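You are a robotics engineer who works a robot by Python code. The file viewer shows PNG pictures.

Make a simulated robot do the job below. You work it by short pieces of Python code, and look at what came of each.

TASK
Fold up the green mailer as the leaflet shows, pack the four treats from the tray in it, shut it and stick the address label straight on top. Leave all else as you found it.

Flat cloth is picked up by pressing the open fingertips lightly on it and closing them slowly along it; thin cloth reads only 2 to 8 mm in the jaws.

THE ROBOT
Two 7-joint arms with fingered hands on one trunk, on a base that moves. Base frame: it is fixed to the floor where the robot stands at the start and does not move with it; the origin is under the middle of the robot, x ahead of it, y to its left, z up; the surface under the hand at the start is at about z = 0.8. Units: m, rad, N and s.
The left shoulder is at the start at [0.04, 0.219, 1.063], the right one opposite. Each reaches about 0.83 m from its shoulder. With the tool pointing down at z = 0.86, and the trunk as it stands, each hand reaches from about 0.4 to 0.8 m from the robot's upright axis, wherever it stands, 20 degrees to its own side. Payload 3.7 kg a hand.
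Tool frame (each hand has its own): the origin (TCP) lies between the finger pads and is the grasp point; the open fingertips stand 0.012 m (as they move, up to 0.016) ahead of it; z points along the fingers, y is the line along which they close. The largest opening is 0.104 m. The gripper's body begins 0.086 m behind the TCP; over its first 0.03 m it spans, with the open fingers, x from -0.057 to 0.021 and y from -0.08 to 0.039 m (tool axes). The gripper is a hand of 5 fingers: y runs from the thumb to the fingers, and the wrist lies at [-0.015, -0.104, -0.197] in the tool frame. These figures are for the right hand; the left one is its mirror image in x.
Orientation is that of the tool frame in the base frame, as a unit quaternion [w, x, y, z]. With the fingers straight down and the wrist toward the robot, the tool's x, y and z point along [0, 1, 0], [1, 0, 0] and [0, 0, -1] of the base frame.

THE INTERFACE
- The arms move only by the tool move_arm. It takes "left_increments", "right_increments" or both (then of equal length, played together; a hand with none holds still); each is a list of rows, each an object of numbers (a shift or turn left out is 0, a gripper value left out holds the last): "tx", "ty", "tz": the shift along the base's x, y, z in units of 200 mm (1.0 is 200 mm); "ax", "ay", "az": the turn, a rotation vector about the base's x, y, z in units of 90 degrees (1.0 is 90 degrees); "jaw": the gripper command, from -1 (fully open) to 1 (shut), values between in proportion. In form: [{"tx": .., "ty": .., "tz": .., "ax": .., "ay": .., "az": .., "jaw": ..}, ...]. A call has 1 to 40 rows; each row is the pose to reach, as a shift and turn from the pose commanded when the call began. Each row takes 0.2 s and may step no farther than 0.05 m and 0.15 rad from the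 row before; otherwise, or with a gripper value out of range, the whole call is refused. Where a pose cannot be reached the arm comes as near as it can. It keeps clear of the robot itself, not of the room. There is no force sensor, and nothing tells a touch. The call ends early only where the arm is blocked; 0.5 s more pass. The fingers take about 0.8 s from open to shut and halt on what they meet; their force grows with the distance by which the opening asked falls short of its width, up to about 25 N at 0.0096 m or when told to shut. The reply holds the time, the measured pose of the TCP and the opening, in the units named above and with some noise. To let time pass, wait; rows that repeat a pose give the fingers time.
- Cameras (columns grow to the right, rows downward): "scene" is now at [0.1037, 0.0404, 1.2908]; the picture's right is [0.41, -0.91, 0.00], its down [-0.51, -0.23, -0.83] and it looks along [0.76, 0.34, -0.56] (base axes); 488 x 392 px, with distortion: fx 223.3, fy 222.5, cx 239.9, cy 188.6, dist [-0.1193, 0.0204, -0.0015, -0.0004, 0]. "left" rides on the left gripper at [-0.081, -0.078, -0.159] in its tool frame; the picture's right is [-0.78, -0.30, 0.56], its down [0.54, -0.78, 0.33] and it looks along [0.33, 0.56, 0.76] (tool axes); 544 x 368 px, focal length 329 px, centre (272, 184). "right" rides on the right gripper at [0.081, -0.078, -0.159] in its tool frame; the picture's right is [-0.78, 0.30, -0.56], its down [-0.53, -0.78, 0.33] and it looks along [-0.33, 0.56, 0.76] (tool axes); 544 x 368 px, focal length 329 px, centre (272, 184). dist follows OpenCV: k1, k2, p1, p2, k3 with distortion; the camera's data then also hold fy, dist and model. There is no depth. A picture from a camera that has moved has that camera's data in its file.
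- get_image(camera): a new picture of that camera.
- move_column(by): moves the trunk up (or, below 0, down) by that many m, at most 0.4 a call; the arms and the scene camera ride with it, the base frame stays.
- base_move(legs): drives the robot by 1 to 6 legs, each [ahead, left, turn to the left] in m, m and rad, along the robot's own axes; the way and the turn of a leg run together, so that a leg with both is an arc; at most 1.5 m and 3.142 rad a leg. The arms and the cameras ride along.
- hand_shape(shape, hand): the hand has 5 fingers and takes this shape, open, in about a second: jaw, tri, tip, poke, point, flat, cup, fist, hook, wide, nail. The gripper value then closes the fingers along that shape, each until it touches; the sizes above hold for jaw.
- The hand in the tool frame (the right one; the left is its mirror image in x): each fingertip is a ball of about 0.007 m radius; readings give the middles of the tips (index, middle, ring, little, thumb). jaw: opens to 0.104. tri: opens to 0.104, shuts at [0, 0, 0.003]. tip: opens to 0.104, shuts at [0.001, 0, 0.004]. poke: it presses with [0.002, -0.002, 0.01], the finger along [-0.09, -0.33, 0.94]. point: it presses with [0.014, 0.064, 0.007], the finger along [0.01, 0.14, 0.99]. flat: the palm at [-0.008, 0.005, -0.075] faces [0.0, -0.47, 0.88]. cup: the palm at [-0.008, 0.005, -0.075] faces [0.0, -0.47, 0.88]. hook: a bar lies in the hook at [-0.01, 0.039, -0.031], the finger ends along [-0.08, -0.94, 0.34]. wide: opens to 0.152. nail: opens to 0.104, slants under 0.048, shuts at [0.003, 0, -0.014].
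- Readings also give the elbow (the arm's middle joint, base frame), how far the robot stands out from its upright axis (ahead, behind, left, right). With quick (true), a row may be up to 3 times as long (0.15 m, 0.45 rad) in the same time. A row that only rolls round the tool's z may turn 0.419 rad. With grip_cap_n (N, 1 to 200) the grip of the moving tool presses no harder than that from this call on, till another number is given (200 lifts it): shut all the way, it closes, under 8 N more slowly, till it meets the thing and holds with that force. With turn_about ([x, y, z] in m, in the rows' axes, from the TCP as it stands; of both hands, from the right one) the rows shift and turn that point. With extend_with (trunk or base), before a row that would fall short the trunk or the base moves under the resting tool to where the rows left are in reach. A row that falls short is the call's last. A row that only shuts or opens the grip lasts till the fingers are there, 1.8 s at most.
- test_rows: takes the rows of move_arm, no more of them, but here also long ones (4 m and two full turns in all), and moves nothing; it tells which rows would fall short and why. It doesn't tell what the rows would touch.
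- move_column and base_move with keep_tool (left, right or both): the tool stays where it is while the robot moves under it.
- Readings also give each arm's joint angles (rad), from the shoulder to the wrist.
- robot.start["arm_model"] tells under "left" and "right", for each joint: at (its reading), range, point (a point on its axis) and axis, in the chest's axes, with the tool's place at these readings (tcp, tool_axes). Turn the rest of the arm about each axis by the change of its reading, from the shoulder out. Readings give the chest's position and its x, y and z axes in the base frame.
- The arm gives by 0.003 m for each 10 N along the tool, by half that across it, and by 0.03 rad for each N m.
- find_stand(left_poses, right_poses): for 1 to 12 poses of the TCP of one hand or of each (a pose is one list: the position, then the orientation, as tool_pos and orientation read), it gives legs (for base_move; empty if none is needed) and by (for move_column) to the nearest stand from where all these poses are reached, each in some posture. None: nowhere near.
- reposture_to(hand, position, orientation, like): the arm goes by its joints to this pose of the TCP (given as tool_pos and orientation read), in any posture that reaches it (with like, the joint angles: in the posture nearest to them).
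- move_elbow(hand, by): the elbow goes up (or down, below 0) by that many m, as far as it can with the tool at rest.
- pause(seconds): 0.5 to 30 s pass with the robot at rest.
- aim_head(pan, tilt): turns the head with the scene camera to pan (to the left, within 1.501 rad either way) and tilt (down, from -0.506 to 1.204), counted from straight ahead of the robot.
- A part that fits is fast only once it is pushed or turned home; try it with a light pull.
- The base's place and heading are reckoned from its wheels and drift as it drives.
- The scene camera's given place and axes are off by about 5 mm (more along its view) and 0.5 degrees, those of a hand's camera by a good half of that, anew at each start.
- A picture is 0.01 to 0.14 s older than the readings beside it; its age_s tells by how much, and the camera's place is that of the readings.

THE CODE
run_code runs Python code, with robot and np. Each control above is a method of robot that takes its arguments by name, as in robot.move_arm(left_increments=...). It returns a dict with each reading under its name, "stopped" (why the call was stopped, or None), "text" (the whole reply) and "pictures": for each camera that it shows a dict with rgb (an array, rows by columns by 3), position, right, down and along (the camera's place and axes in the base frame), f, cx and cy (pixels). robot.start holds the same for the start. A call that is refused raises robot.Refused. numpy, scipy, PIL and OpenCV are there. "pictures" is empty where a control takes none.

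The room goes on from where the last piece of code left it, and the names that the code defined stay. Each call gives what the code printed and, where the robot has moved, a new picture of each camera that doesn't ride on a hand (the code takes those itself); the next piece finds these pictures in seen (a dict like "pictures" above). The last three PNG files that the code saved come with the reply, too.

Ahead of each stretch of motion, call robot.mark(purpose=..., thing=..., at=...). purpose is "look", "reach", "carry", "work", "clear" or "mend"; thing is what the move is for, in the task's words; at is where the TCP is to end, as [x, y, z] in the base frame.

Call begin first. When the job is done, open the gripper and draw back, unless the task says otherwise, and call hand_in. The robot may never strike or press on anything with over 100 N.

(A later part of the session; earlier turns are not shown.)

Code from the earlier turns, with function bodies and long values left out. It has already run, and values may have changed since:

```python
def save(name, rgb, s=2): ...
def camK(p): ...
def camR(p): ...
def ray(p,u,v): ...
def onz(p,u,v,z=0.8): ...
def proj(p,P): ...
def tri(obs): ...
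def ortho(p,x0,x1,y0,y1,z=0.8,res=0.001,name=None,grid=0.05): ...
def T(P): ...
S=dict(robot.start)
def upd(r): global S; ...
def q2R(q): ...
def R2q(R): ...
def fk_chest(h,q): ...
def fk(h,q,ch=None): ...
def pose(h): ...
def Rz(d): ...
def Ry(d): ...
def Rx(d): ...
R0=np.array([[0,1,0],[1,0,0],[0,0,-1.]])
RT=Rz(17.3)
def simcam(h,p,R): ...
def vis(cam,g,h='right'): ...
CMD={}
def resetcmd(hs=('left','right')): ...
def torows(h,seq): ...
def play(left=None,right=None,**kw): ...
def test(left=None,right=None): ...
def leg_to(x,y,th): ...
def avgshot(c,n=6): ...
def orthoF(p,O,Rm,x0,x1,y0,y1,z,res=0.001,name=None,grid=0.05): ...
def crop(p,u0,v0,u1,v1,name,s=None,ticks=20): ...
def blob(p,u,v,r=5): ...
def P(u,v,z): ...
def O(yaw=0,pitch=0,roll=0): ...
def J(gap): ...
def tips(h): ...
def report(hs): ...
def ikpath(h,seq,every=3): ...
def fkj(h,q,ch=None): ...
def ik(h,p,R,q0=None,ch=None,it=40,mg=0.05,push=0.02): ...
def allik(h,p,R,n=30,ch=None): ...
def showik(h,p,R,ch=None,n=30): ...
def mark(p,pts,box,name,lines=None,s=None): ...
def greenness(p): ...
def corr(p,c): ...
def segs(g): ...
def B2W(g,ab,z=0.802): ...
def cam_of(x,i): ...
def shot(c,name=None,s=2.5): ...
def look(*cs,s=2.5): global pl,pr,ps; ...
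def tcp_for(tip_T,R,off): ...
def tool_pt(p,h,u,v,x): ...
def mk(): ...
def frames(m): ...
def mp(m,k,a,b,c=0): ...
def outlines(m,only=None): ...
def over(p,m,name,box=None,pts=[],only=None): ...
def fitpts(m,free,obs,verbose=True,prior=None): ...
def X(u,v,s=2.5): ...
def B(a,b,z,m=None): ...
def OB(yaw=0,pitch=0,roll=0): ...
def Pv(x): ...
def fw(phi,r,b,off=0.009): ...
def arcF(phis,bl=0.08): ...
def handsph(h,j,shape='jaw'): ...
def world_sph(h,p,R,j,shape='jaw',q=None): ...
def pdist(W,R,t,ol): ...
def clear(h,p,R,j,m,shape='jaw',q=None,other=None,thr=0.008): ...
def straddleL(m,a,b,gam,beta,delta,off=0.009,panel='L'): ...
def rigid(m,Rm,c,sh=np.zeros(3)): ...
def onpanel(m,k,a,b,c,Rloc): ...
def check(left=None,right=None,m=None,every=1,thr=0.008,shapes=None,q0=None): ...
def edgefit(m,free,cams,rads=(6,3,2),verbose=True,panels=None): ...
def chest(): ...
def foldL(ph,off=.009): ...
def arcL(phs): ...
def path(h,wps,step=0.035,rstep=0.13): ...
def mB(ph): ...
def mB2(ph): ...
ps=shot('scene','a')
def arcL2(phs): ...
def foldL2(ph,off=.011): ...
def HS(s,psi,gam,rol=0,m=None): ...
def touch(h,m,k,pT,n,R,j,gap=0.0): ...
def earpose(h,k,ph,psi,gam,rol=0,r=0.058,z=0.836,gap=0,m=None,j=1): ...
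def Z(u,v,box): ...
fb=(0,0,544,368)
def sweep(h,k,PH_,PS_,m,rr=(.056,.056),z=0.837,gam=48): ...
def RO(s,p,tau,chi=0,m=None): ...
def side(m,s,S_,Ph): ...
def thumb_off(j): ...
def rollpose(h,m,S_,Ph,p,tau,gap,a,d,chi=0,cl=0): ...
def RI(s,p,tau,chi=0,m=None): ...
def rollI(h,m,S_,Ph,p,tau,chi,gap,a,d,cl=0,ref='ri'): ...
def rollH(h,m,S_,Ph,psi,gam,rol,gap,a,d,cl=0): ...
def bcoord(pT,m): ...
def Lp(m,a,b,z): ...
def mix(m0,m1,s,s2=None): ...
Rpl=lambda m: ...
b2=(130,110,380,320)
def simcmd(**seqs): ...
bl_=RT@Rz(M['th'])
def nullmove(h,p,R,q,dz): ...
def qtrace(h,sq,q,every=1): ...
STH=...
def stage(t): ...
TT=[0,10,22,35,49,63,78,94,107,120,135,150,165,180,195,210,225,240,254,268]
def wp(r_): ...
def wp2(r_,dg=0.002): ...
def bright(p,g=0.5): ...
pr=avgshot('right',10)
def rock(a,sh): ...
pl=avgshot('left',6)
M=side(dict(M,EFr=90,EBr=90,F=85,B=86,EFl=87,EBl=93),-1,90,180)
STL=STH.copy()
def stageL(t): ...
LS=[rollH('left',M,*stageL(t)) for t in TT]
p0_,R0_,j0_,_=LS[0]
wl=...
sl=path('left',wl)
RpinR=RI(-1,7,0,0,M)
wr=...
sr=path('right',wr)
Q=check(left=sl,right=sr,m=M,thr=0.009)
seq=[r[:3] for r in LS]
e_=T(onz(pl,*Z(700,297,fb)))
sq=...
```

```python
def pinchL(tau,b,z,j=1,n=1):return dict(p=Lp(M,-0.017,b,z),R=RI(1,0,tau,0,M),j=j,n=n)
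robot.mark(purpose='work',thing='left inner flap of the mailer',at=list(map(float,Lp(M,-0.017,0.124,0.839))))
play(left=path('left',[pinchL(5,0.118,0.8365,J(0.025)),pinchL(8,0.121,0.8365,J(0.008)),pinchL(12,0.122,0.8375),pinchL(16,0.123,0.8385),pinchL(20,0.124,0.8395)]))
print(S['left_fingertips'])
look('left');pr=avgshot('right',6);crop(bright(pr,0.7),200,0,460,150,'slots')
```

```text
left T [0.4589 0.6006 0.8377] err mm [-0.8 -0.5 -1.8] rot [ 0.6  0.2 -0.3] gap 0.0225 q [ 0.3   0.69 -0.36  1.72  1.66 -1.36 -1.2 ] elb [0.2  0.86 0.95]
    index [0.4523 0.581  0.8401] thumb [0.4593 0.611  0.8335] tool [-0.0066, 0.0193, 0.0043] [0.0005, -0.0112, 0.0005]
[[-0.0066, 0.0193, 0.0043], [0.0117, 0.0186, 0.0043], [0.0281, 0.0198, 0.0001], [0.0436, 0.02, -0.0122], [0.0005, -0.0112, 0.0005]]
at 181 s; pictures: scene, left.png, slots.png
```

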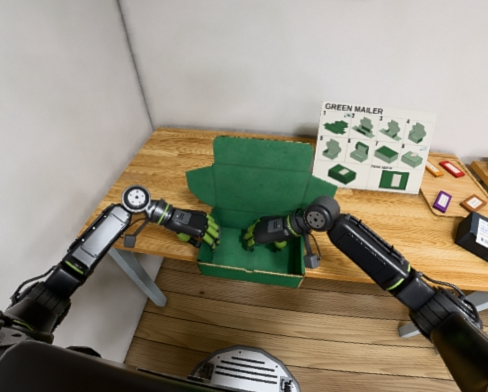

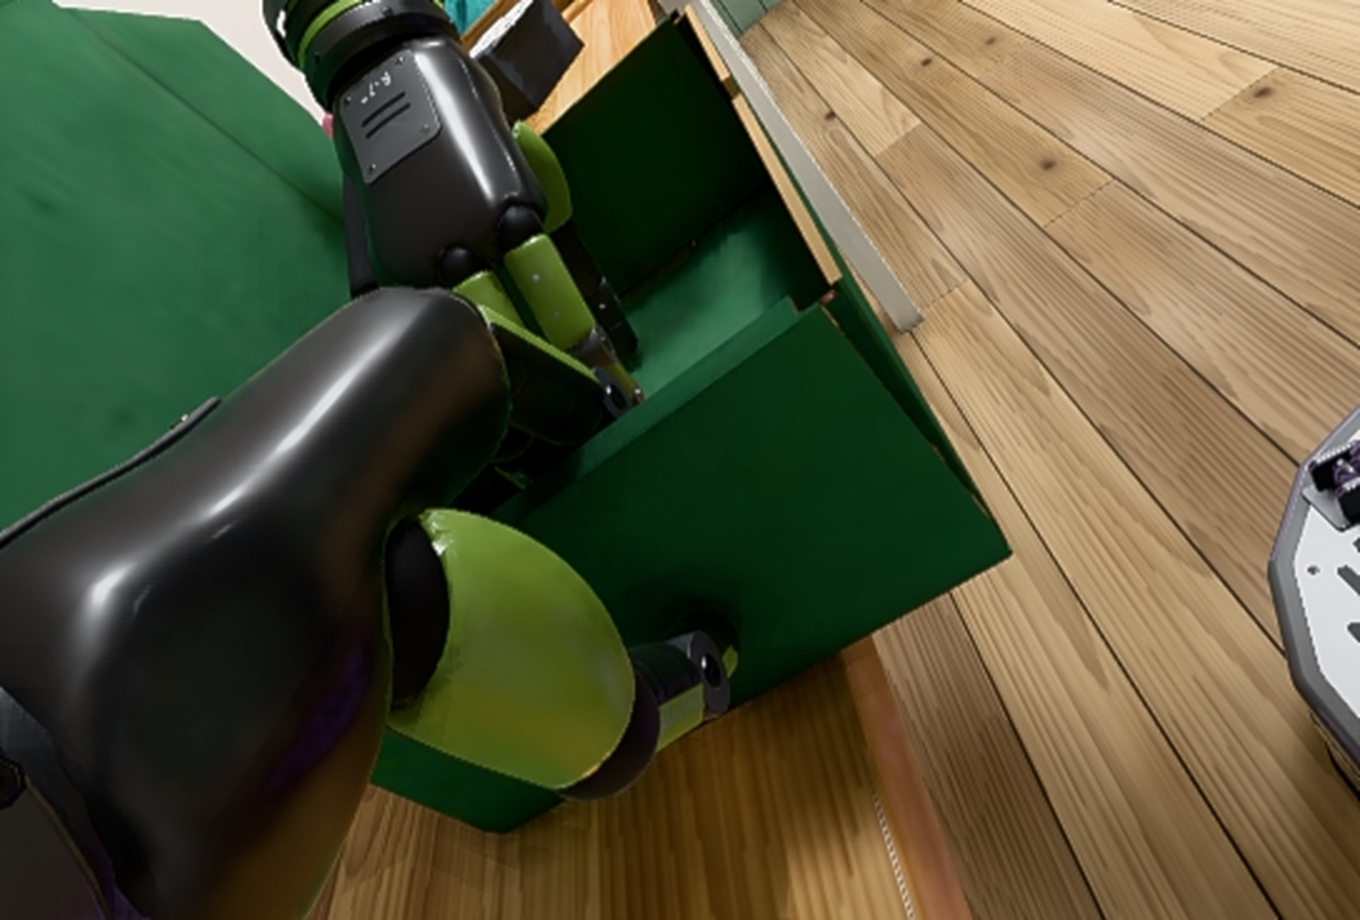

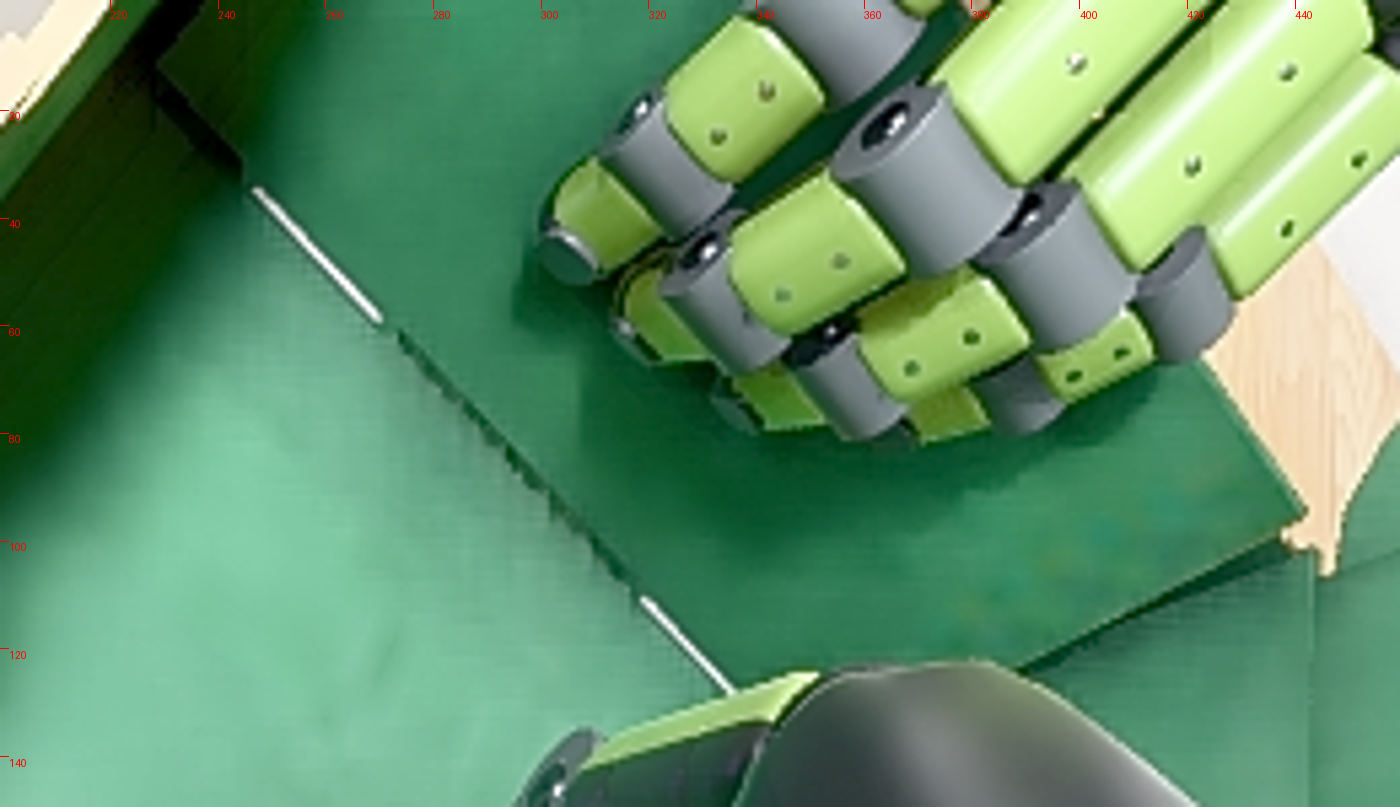

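```python
play(left=path('left',[pinchL(22,0.1255,0.841,n=2),pinchL(24,0.1265,0.8425,n=3)]))
print(S['left_fingertips'])
look('left');pr=avgshot('right',6);crop(bright(pr,0.7),200,0,460,150,'slots');report(['right'])
```

```text
left T [0.4597 0.6016 0.8378] err mm [ 0.  -2.  -4.7] rot [ 0.9  0.3 -0.3] gap 0.0171 q [ 0.28  0.68 -0.33  1.68  1.72 -1.37 -1.26] elb [0.19 0.86 0.95]
    index [0.4553 0.5861 0.8399] thumb [0.4604 0.6089 0.8349] tool [-0.0045, 0.0151, 0.0042] [0.0007, -0.0078, -0.0002]
[[-0.0045, 0.0151, 0.0042], [0.0111, 0.0158, 0.0038], [0.0277, 0.0182, -0.0008], [0.0435, 0.0198, -0.0131], [0.0007, -0.0078, -0.0002]]
right T [0.4925 0.4391 0.8153] err mm [ 0.4  6.7 10.8] rot [ 0.7 -0.3  0.2] gap 0.0547 q [ 0.7   0.43 -0.96  1.71  1.12 -1.18 -0.71] elb [0.3  0.11 0.97]
    index [0.4863 0.4786 0.8111] thumb [0.4943 0.4123 0.8132] tool [0.0063, 0.0395, 0.0039] [-0.0013, -0.0269, 0.002]
at 183 s; pictures: scene, left.png, slots.png
```

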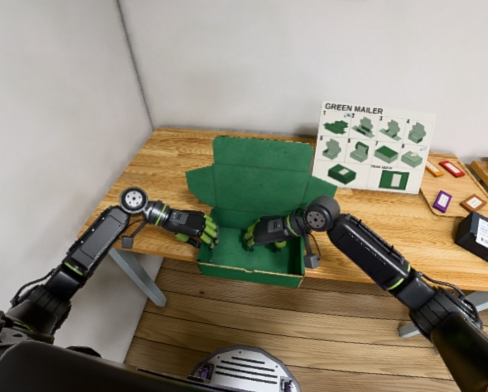

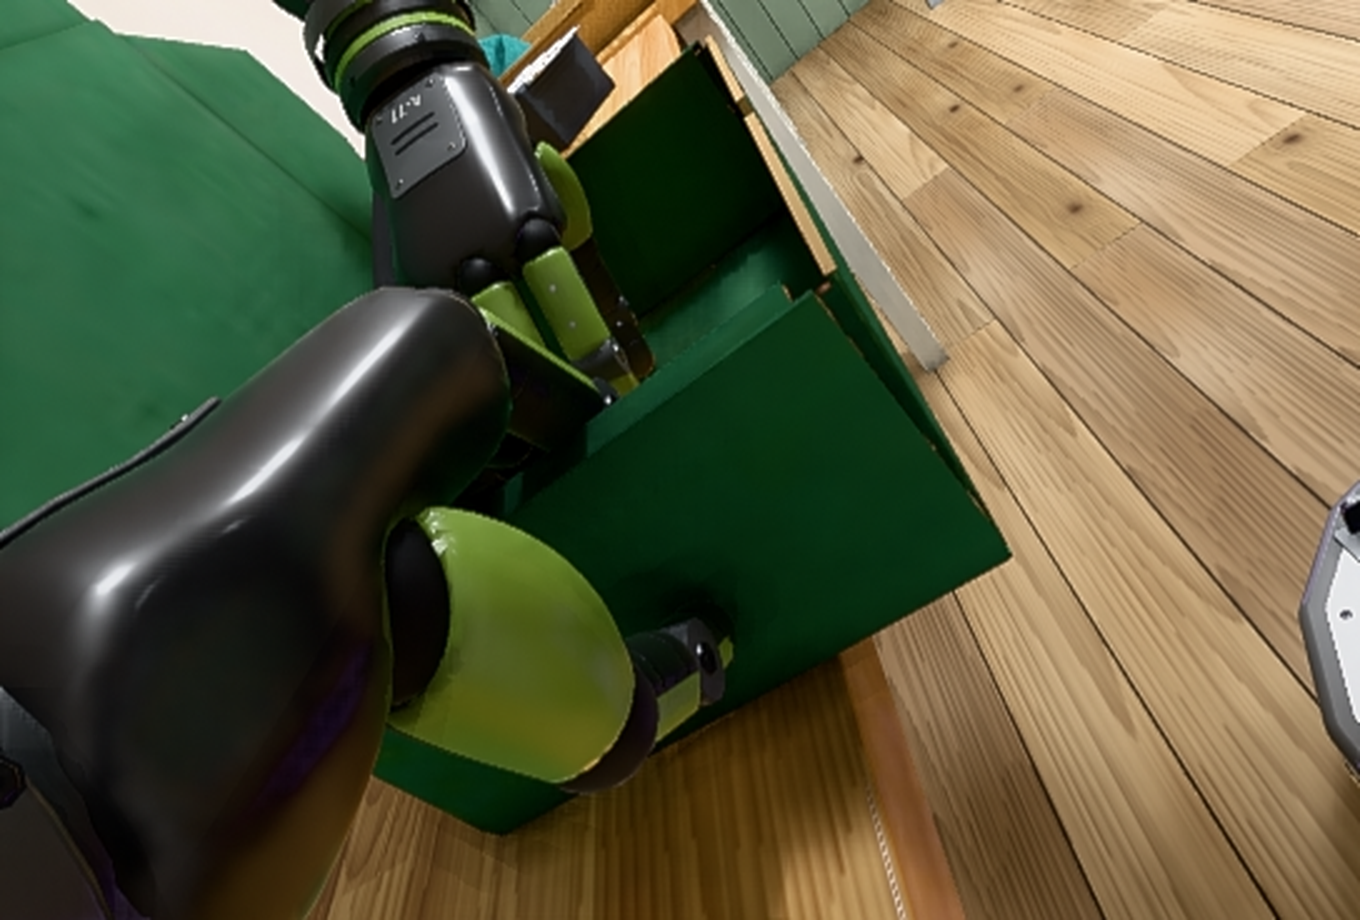

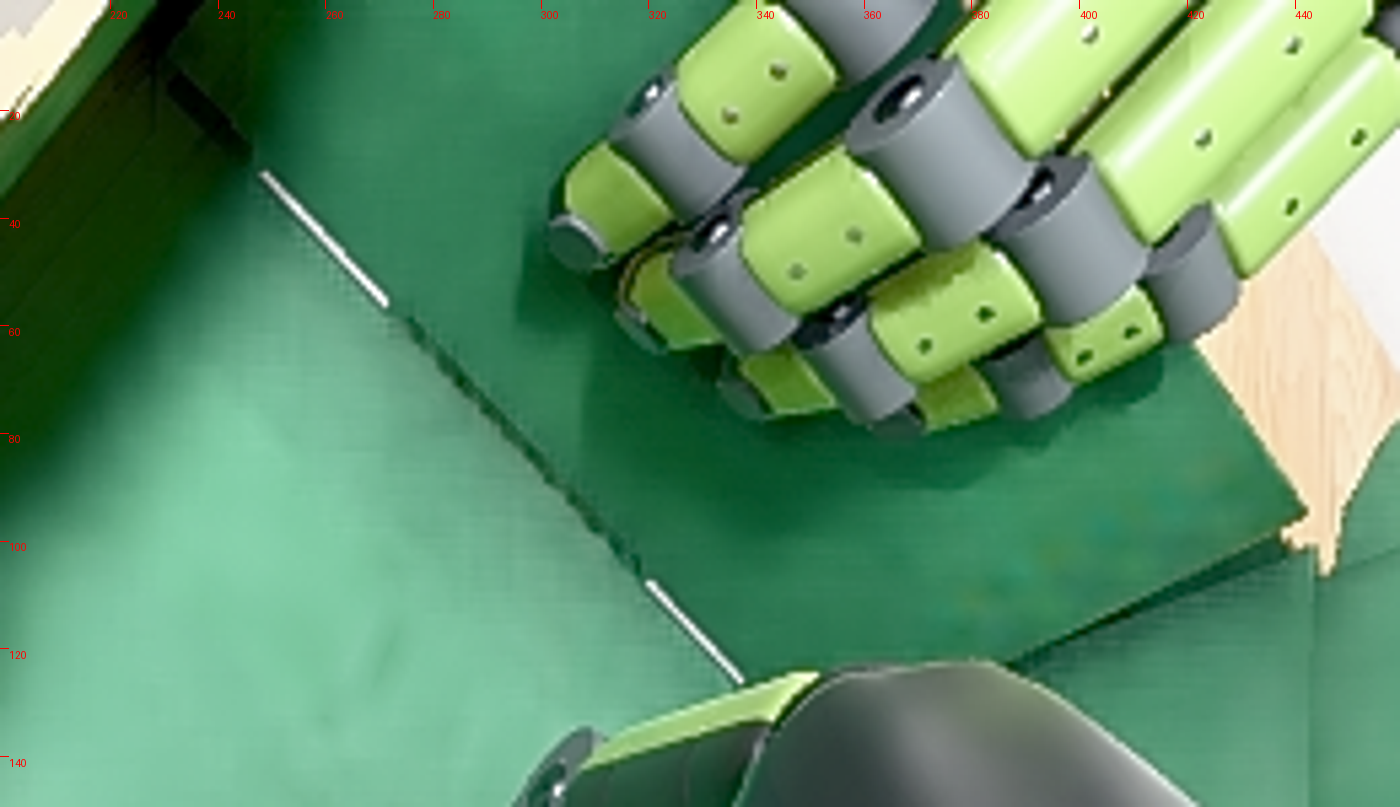

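```python
play(left=path('left',[pinchL(27,0.128,0.843,n=2),pinchL(30,0.129,0.8435,n=2)]))
print(S['left_fingertips'])
look('left');pr=avgshot('right',6);crop(bright(pr,0.7),200,0,460,150,'slots');report(['right'])
```

```text
left T [0.4571 0.605  0.8389] err mm [-2.6 -1.1 -4.6] rot [ 2.7  0.2 -0.8] gap 0.0172 q [ 0.26  0.67 -0.29  1.64  1.79 -1.38 -1.34] elb [0.19 0.85 0.94]
    index [0.4511 0.5926 0.8416] thumb [0.4569 0.6133 0.8336] tool [-0.0059, 0.0123, 0.0033] [-0.0002, -0.0098, 0.0009]
[[-0.0059, 0.0123, 0.0033], [0.0107, 0.0137, 0.0021], [0.0284, 0.0157, -0.0007], [0.0431, 0.0209, -0.0112], [-0.0002, -0.0098, 0.0009]]
right T [0.4939 0.4389 0.8147] err mm [ 1.8  6.5 10.2] rot [ 0.7 -0.4  0.2] gap 0.0553 q [ 0.7   0.43 -0.96  1.7   1.12 -1.18 -0.72] elb [0.3  0.11 0.97]
    index [0.4887 0.4797 0.8118] thumb [0.4957 0.412  0.8126] tool [0.0051, 0.0408, 0.0028] [-0.0013, -0.0269, 0.002]
at 184 s; pictures: scene, left.png, slots.png
```

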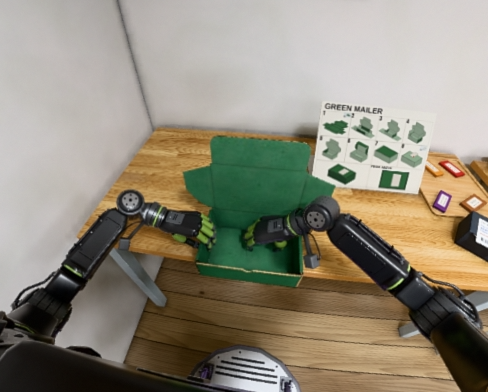

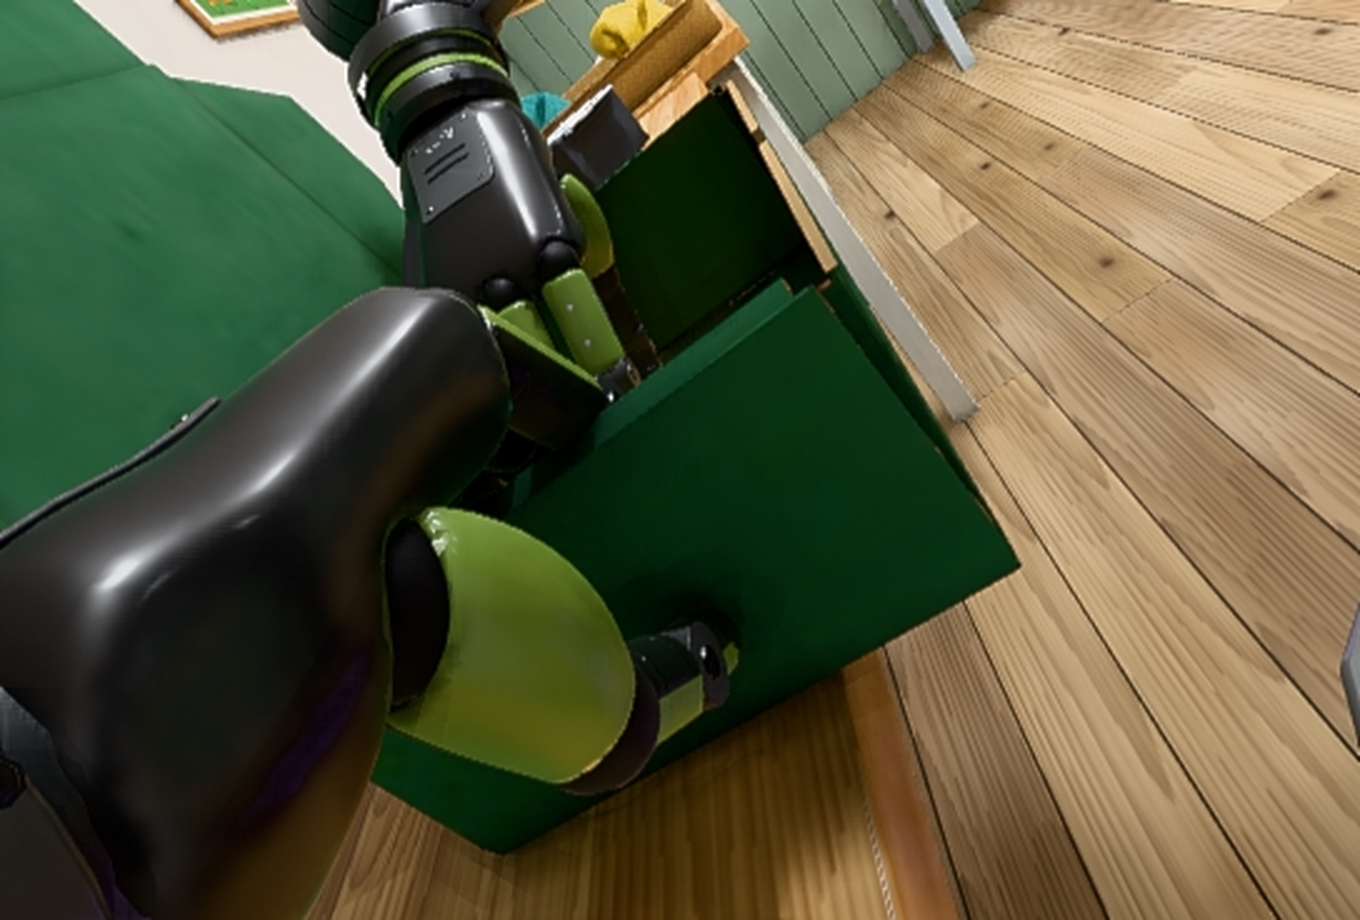

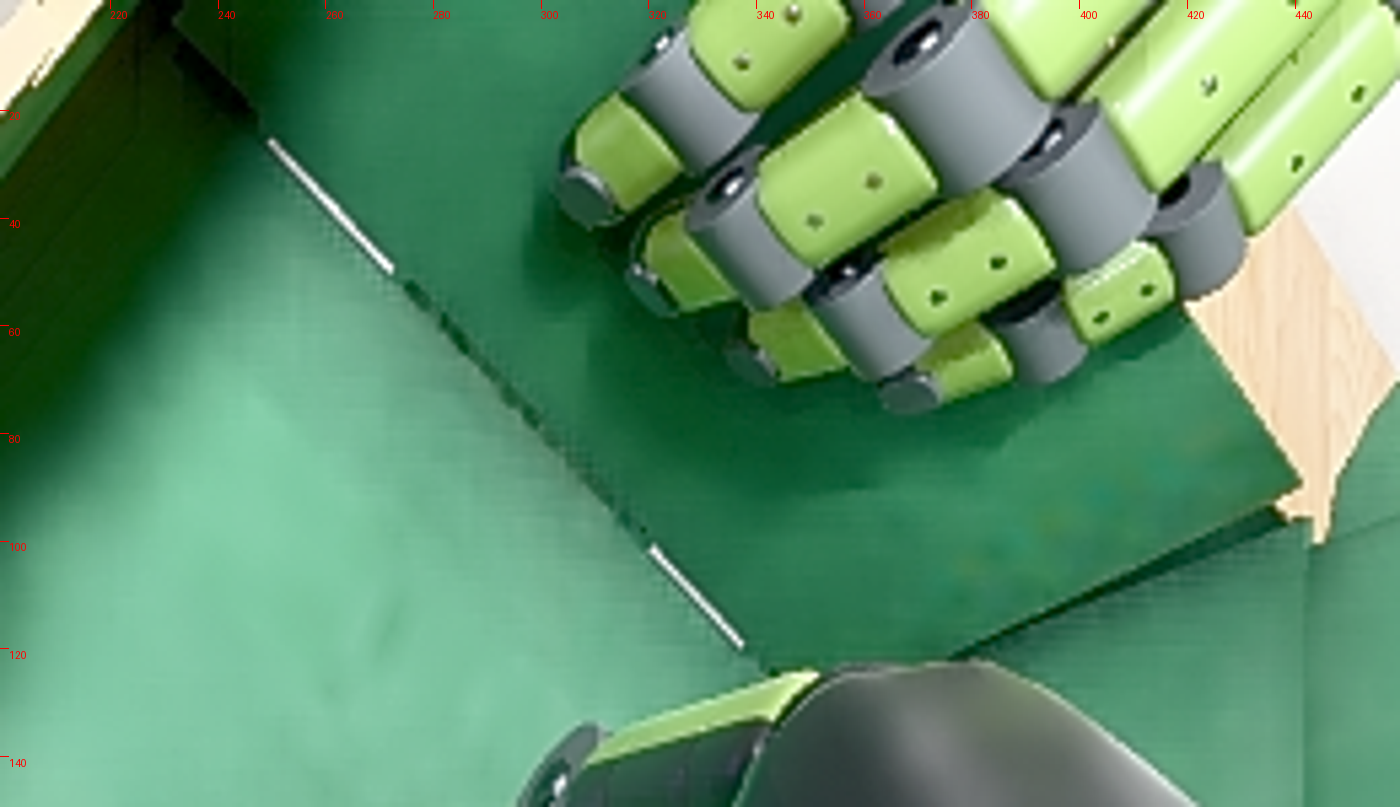

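```python
robot.mark(purpose='mend',thing='left inner flap of the mailer',at=list(map(float,Lp(M,-0.017,0.124,0.834))))
play(left=path('left',[pinchL(22,0.1255,0.839),pinchL(14,0.1235,0.836),pinchL(6,0.122,0.833),pinchL(-2,0.1215,0.831)]),grip_cap_n=5)
print(S['left_fingertips'])
pr=avgshot('right',6);crop(bright(pr,0.7),200,0,460,150,'slots0');report(['right'])
play(left=path('left',[pinchL(-2,0.122,0.8315,n=3),pinchL(3,0.123,0.8325),pinchL(7,0.1235,0.8335),pinchL(11,0.124,0.834),pinchL(15,0.1245,0.835)]),grip_cap_n=200)
print(S['left_fingertips'])
look('left');pr=avgshot('right',6);crop(bright(pr,0.7),200,0,460,150,'slots');report(['right'])
```

```text
left T [0.4591 0.6014 0.8306] err mm [-0.6  2.7 -0.4] rot [-0.   0.2 -0. ] gap 0.0179 q [ 0.48  0.69 -0.57  1.84  1.32 -1.45 -0.88] elb [0.24 0.86 0.97]
    index [0.4535 0.589  0.8279] thumb [0.4588 0.6147 0.8286] tool [-0.0057, 0.0124, 0.0023] [-0.0002, -0.0132, 0.0025]
[[-0.0057, 0.0124, 0.0023], [0.0107, 0.0137, 0.0021], [0.0269, 0.0154, 0.0001], [0.0421, 0.0167, -0.0119], [-0.0002, -0.0132, 0.0025]]
right T [0.4926 0.4394 0.8138] err mm [0.5 7.  9.3] rot [ 0.6 -0.5  0.2] gap 0.0554 q [ 0.7   0.43 -0.96  1.7   1.12 -1.18 -0.72] elb [0.3  0.11 0.97]
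    index [0.4886 0.4793 0.8108] thumb [0.4936 0.4104 0.8113] tool [0.0039, 0.0399, 0.0029] [-0.0004, -0.029, 0.0023]
left T [0.4585 0.6043 0.8311] err mm [-1.2  2.6 -3.9] rot [ 0.4  0.3 -0.4] gap 0.0104 q [ 0.34  0.71 -0.41  1.74  1.6  -1.36 -1.15] elb [0.2  0.86 0.96]
    index [0.4537 0.5929 0.8295] thumb [0.4587 0.6115 0.83  ] tool [-0.0048, 0.0106, 0.0044] [0.0002, -0.0073, -0.0008]
[[-0.0048, 0.0106, 0.0044], [0.0106, 0.0106, 0.0033], [0.0286, 0.0121, 0.0006], [0.0418, 0.0161, -0.0123], [0.0002, -0.0073, -0.0008]]
right T [0.493  0.4403 0.8146] err mm [ 1.   7.9 10.1] rot [ 0.6 -0.4  0.2] gap 0.0554 q [ 0.7   0.43 -0.96  1.7   1.12 -1.18 -0.72] elb [0.3  0.11 0.97]
    index [0.4891 0.4802 0.8116] thumb [0.494  0.4113 0.8121] tool [0.0039, 0.0399, 0.0029] [-0.0004, -0.029, 0.0023]
at 187 s; pictures: scene, slots0.png, left.png, slots.png
```

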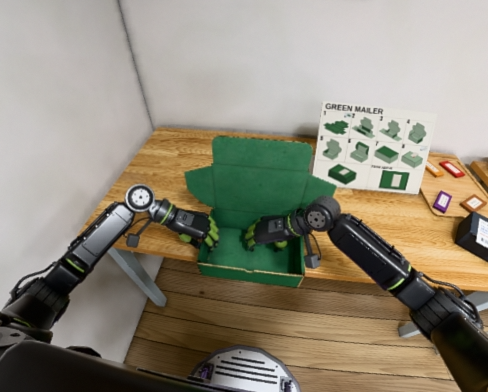

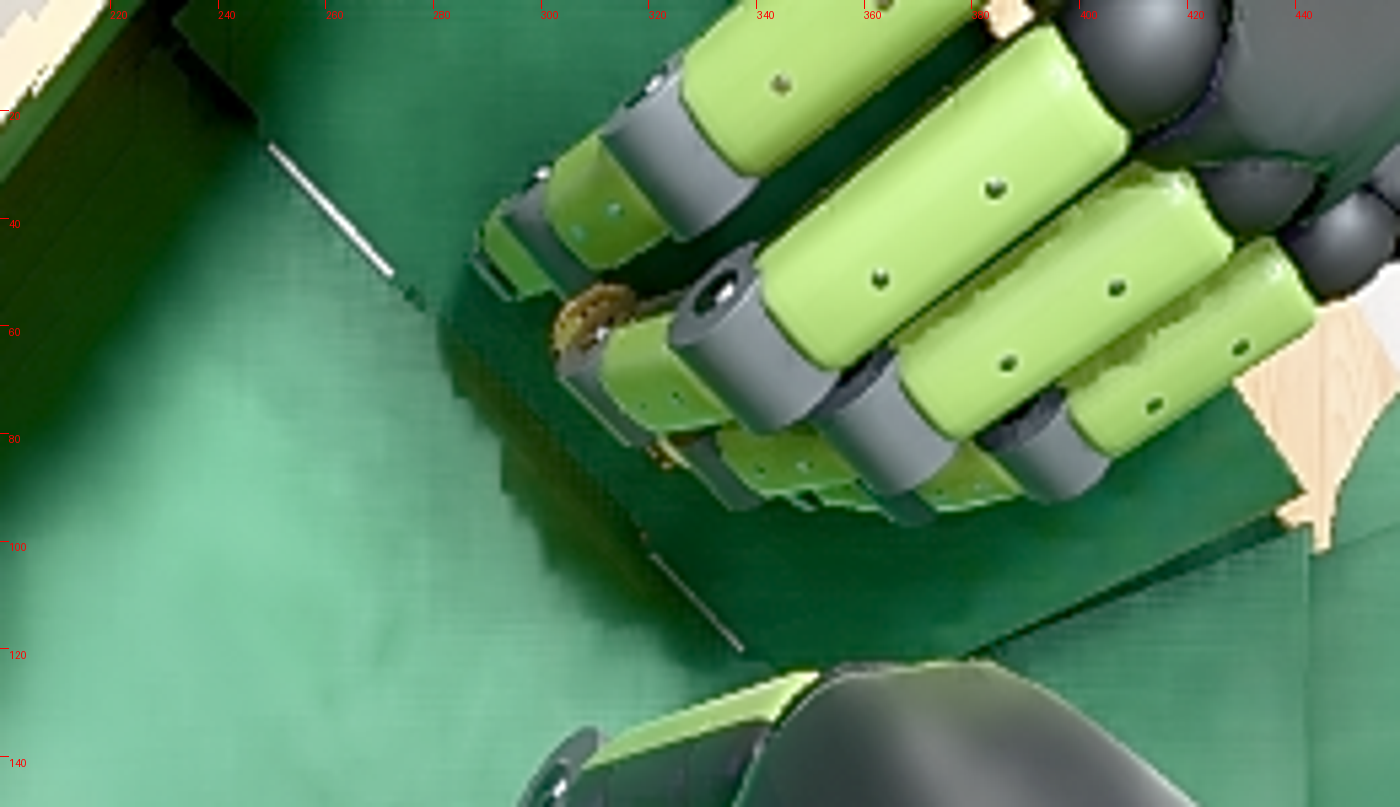

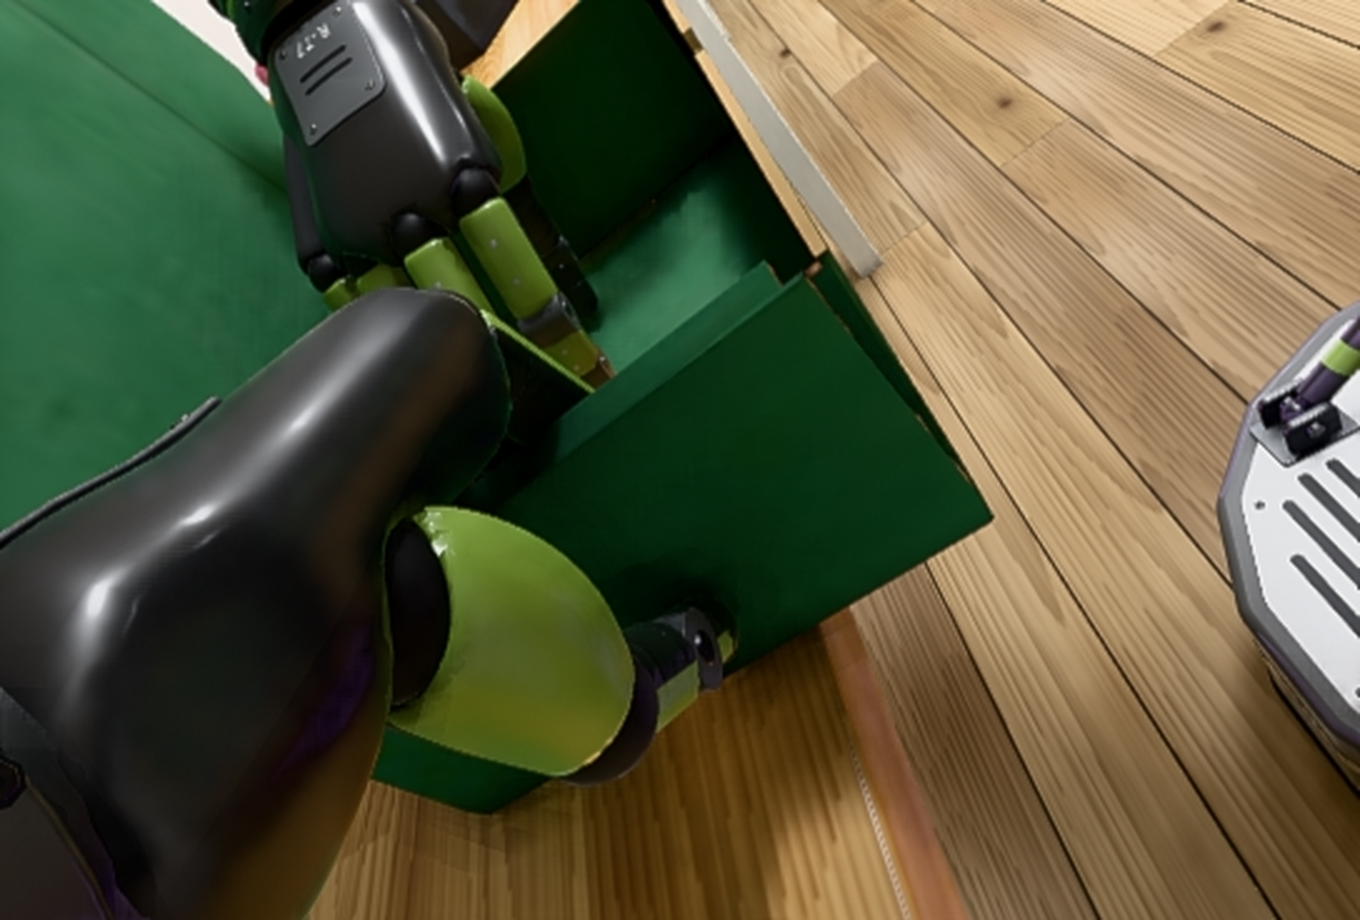

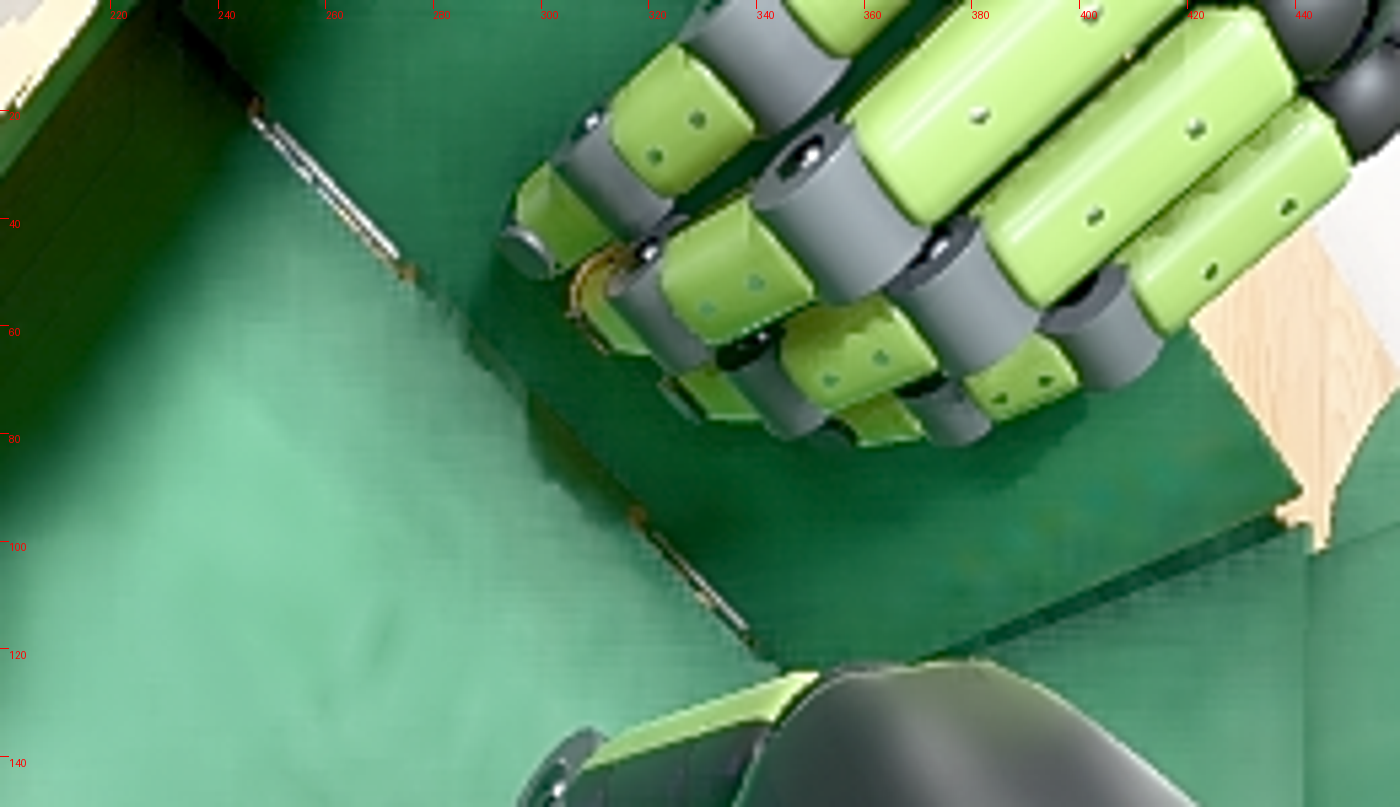

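```python
robot.mark(purpose='work',thing='left inner flap of the mailer',at=list(map(float,Lp(M,-0.017,0.124,0.83))))
play(left=path('left',[pinchL(10,0.1245,0.832),pinchL(5,0.1245,0.829),pinchL(5,0.1245,0.831,J(0.016)),pinchL(5,0.1245,0.832,J(0.026))]))
print(S['left_fingertips'])
look('left','scene');pr=avgshot('right',6);crop(bright(pr,0.7),200,0,460,150,'slots')
```

```text
left T [0.4576 0.6033 0.8318] err mm [-2.1  1.7 -0.2] rot [-0.  -0.3 -0.1] gap 0.027 q [ 0.41  0.72 -0.5   1.82  1.44 -1.39 -0.99] elb [0.22 0.86 0.97]
    index [0.4524 0.5834 0.83  ] thumb [0.4575 0.6238 0.8269] tool [-0.0053, 0.0196, 0.0035] [0.0, -0.0208, 0.0031]
[[-0.0053, 0.0196, 0.0035], [0.0102, 0.0201, 0.0038], [0.027, 0.0203, -0.0011], [0.0416, 0.0226, -0.0118], [0.0, -0.0208, 0.0031]]
at 189 s; pictures: scene, left.png, scene.png, slots.png
```

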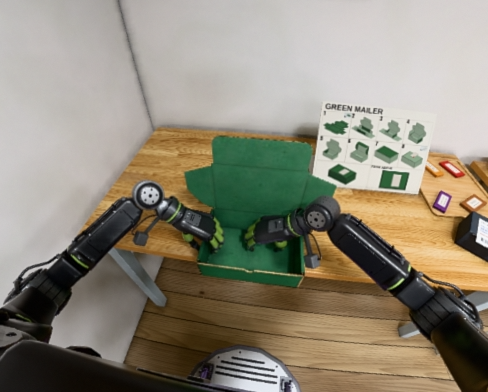

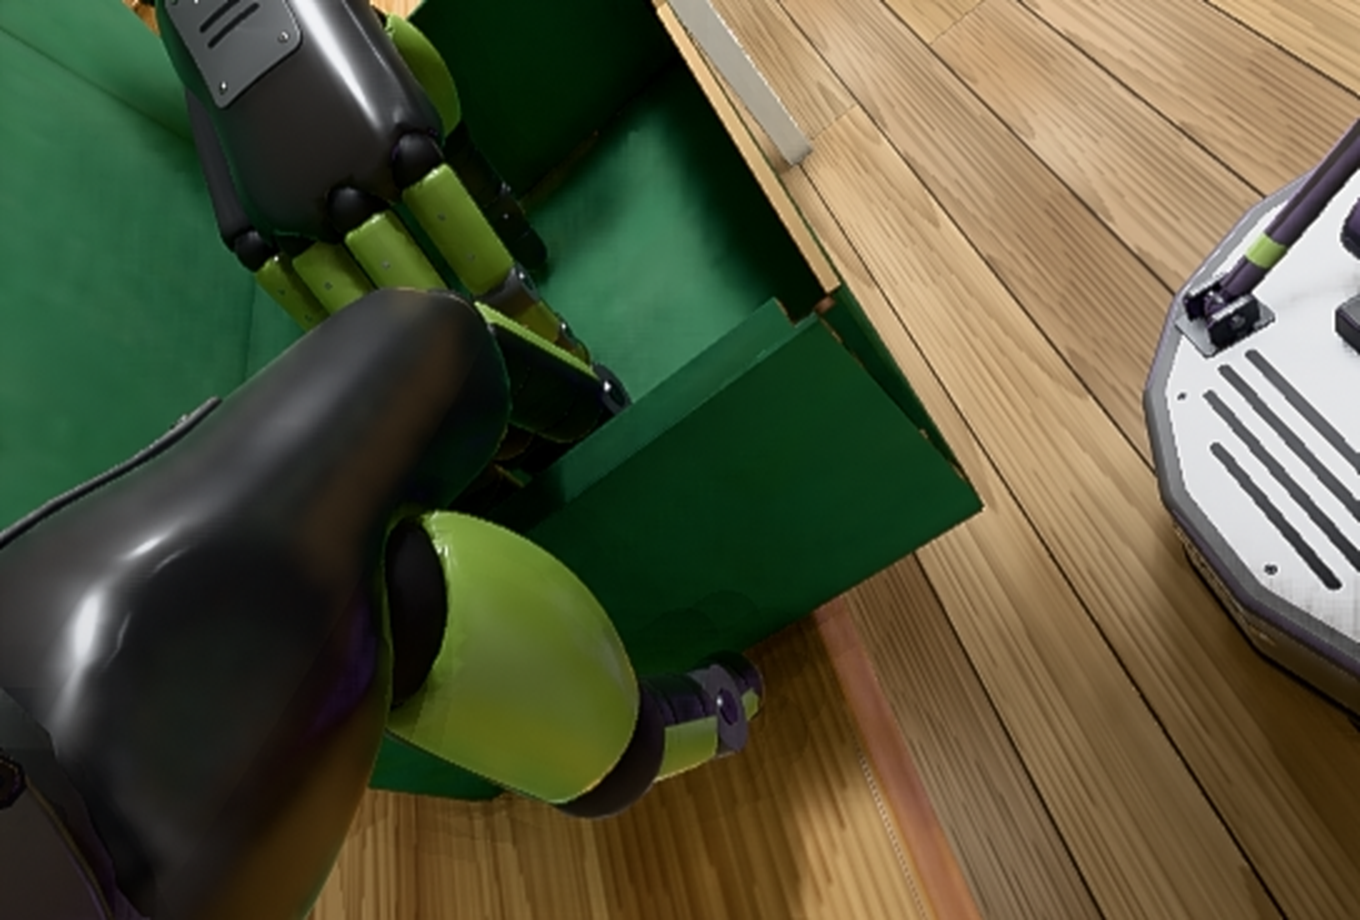

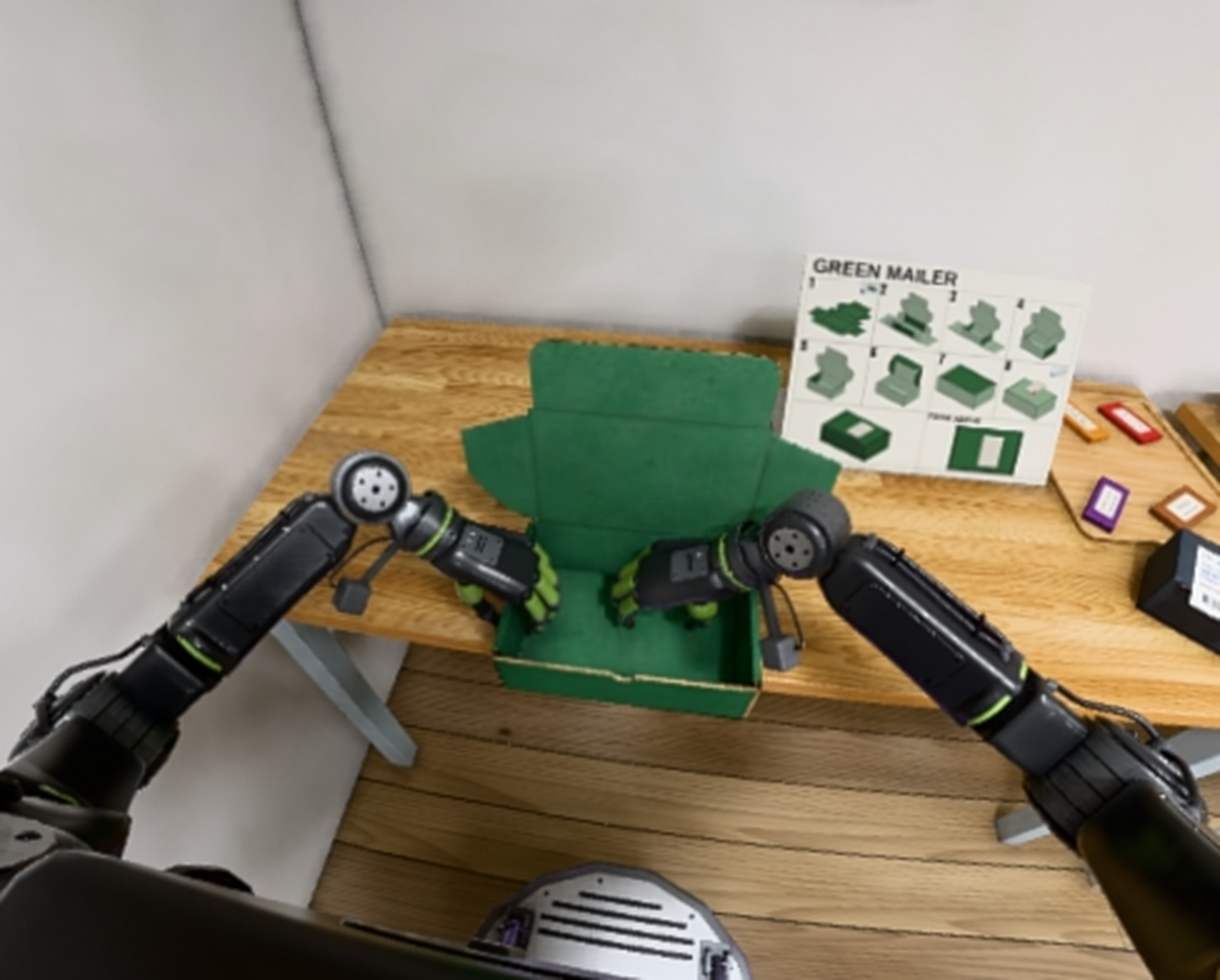

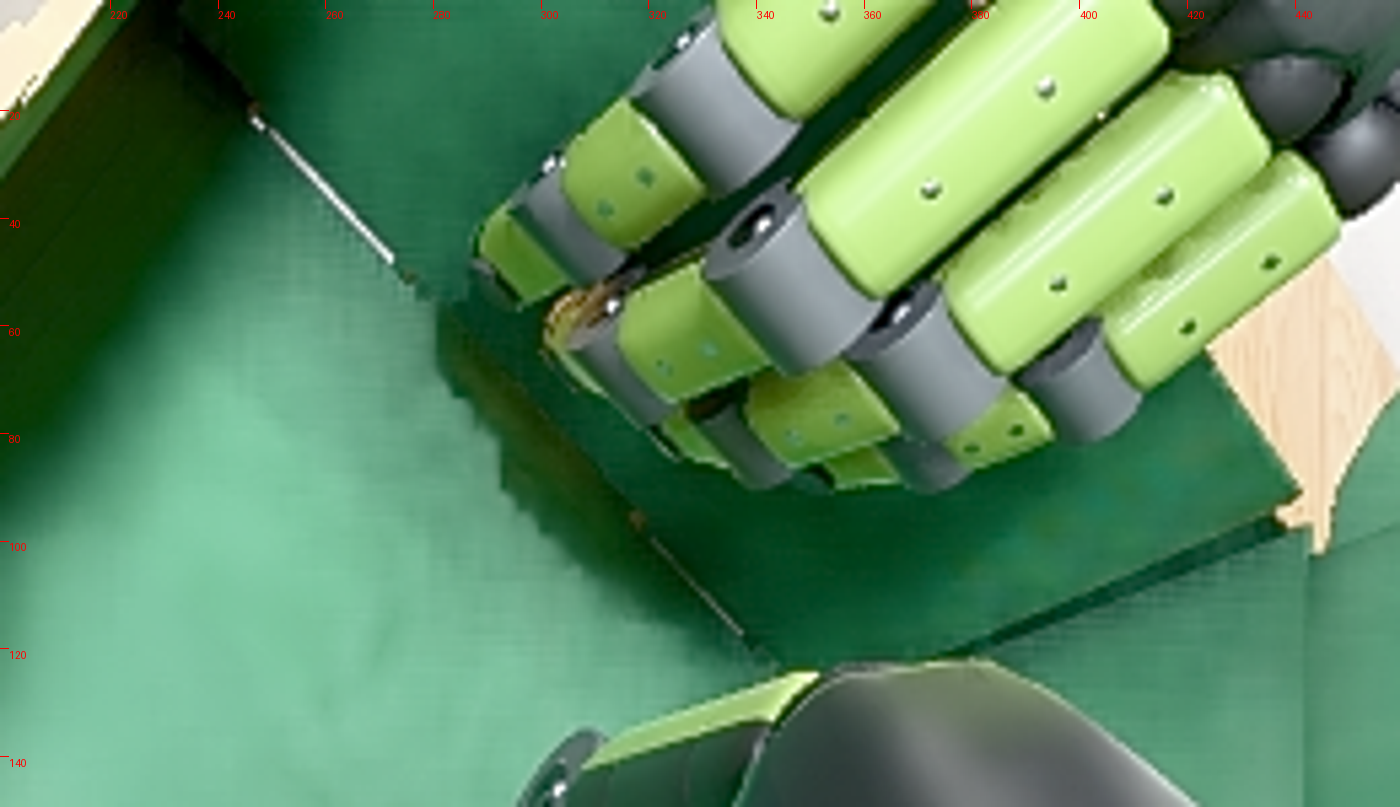

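```python
M=side(dict(M,EFl=90,EBl=90),1,90,180)
ps=avgshot('scene',8)
orthoF(ps,np.zeros(3),RT,0.4,1.15,-0.55,0.35,0.8,0.001,'ortho')
for nm,uv in dict(d1=(1136,604),d2=(1215,650),tr=(1085,535),tr2=(1048,480),lf=(1047,485)).items():print(nm,np.round(T(onz(ps,*X(*uv))),3))
p0=robot.start['pictures']['scene'] if 'pictures' in robot.start else None
print(S['stands out'])
```

```text
d1 [ 0.601 -0.188  0.8  ]
d2 [ 0.54  -0.268  0.8  ]
tr [ 0.716 -0.163  0.8  ]
tr2 [ 0.826 -0.149  0.8  ]
lf [ 0.814 -0.142  0.8  ]
[0.48, 0.33, 0.5, 0.411]
at 189 s; pictures: ortho.png
```

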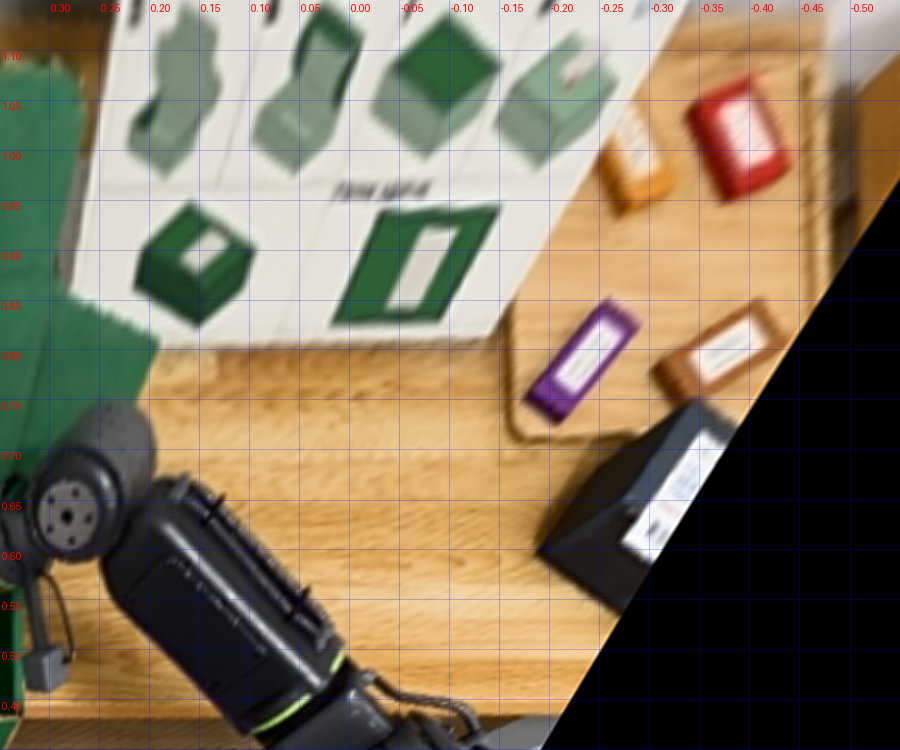

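```python
TR=dict(purple=(0.787,-0.23,-40),brown=(0.795,-0.37,-62),orange=(0.995,-0.275,20),red=(1.005,-0.385,20))
def Og(ang,pit=0,tau=0):
    """y along table angle ang (deg from +u); pit: lean about y (fingers toward the little-finger side +); tau: lean about x"""
    return RT@Rz(ang)@Rx(pit)@Ry(-tau)@R0
def standT(r):
    x,y,t=S['robot x, y, heading']
    for a,l,d in r.get('legs') or []:
        V=np.eye(2) if abs(d)<1e-4 else np.array([[np.sin(d),-(1-np.cos(d))],[1-np.cos(d),np.sin(d)]])/d
        w=Rz(np.degrees(t))[:2,:2]@V@[a,l];x,y,t=x+w[0],y+w[1],t+d
    return np.round(T(np.array([x,y,0]))[:2],3),round(np.degrees(t)-17.3,1),r.get('by')
def fs(right=None,left=None):
    kw={}
    if right:kw['right_poses']=[list(map(float,p))+list(map(float,R2q(R))) for p,R in right]
    if left:kw['left_poses']=[list(map(float,p))+list(map(float,R2q(R))) for p,R in left]
    r=robot.find_stand(**kw);print(standT(r),r['text'][:200])
print(T(Og(110,-30)[:,2]),T(Og(110,30)[:,2]))
for pit in(0,15,30,40):
    fs(right=[(P(*TR['red'][:2],0.82),Og(110,pit)),(P(*TR['orange'][:2],0.82),Og(110,pit))])
fs(right=[(P(*TR['red'][:2],0.82),Og(20,0)),(P(*TR['orange'][:2],0.82),Og(20,0))])
fs(left=[(P(*TR['red'][:2],0.82),Og(-70,-20)),(P(*TR['orange'][:2],0.82),Og(-70,-20))])
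fs(right=[(P(1.1,-0.1,0.82),Og(90,0))])
```

```text
[ 0.4698  0.171  -0.866 ] [-0.4698 -0.171  -0.866 ]
(array([ 0.437, -0.079]), np.float64(29.7), 0.0) legs: [[0.375, -0.525, 0.0], [0.0, 0.0, 0.524]]
by: 0.0
(array([0.065, 0.448]), np.float64(-0.3), None) legs: None
by: None
(array([0.065, 0.448]), np.float64(-0.3), None) legs: None
by: None
(array([0.065, 0.448]), np.float64(-0.3), None) legs: None
by: None
(array([0.513, 0.071]), np.float64(-0.3), 0.0) legs: [[0.45, -0.375, 0.0]]
by: 0.0
(array([ 0.362, -0.079]), np.float64(-60.3), 0.0) legs: [[0.3, -0.525, 0.0], [0.0, 0.0, -1.047]]
by: 0.0
(array([ 0.437, -0.004]), np.float64(29.7), 0.0) legs: [[0.375, -0.45, 0.0], [0.0, 0.0, 0.524]]
by: 0.0
at 189 s; pictures: scene
```

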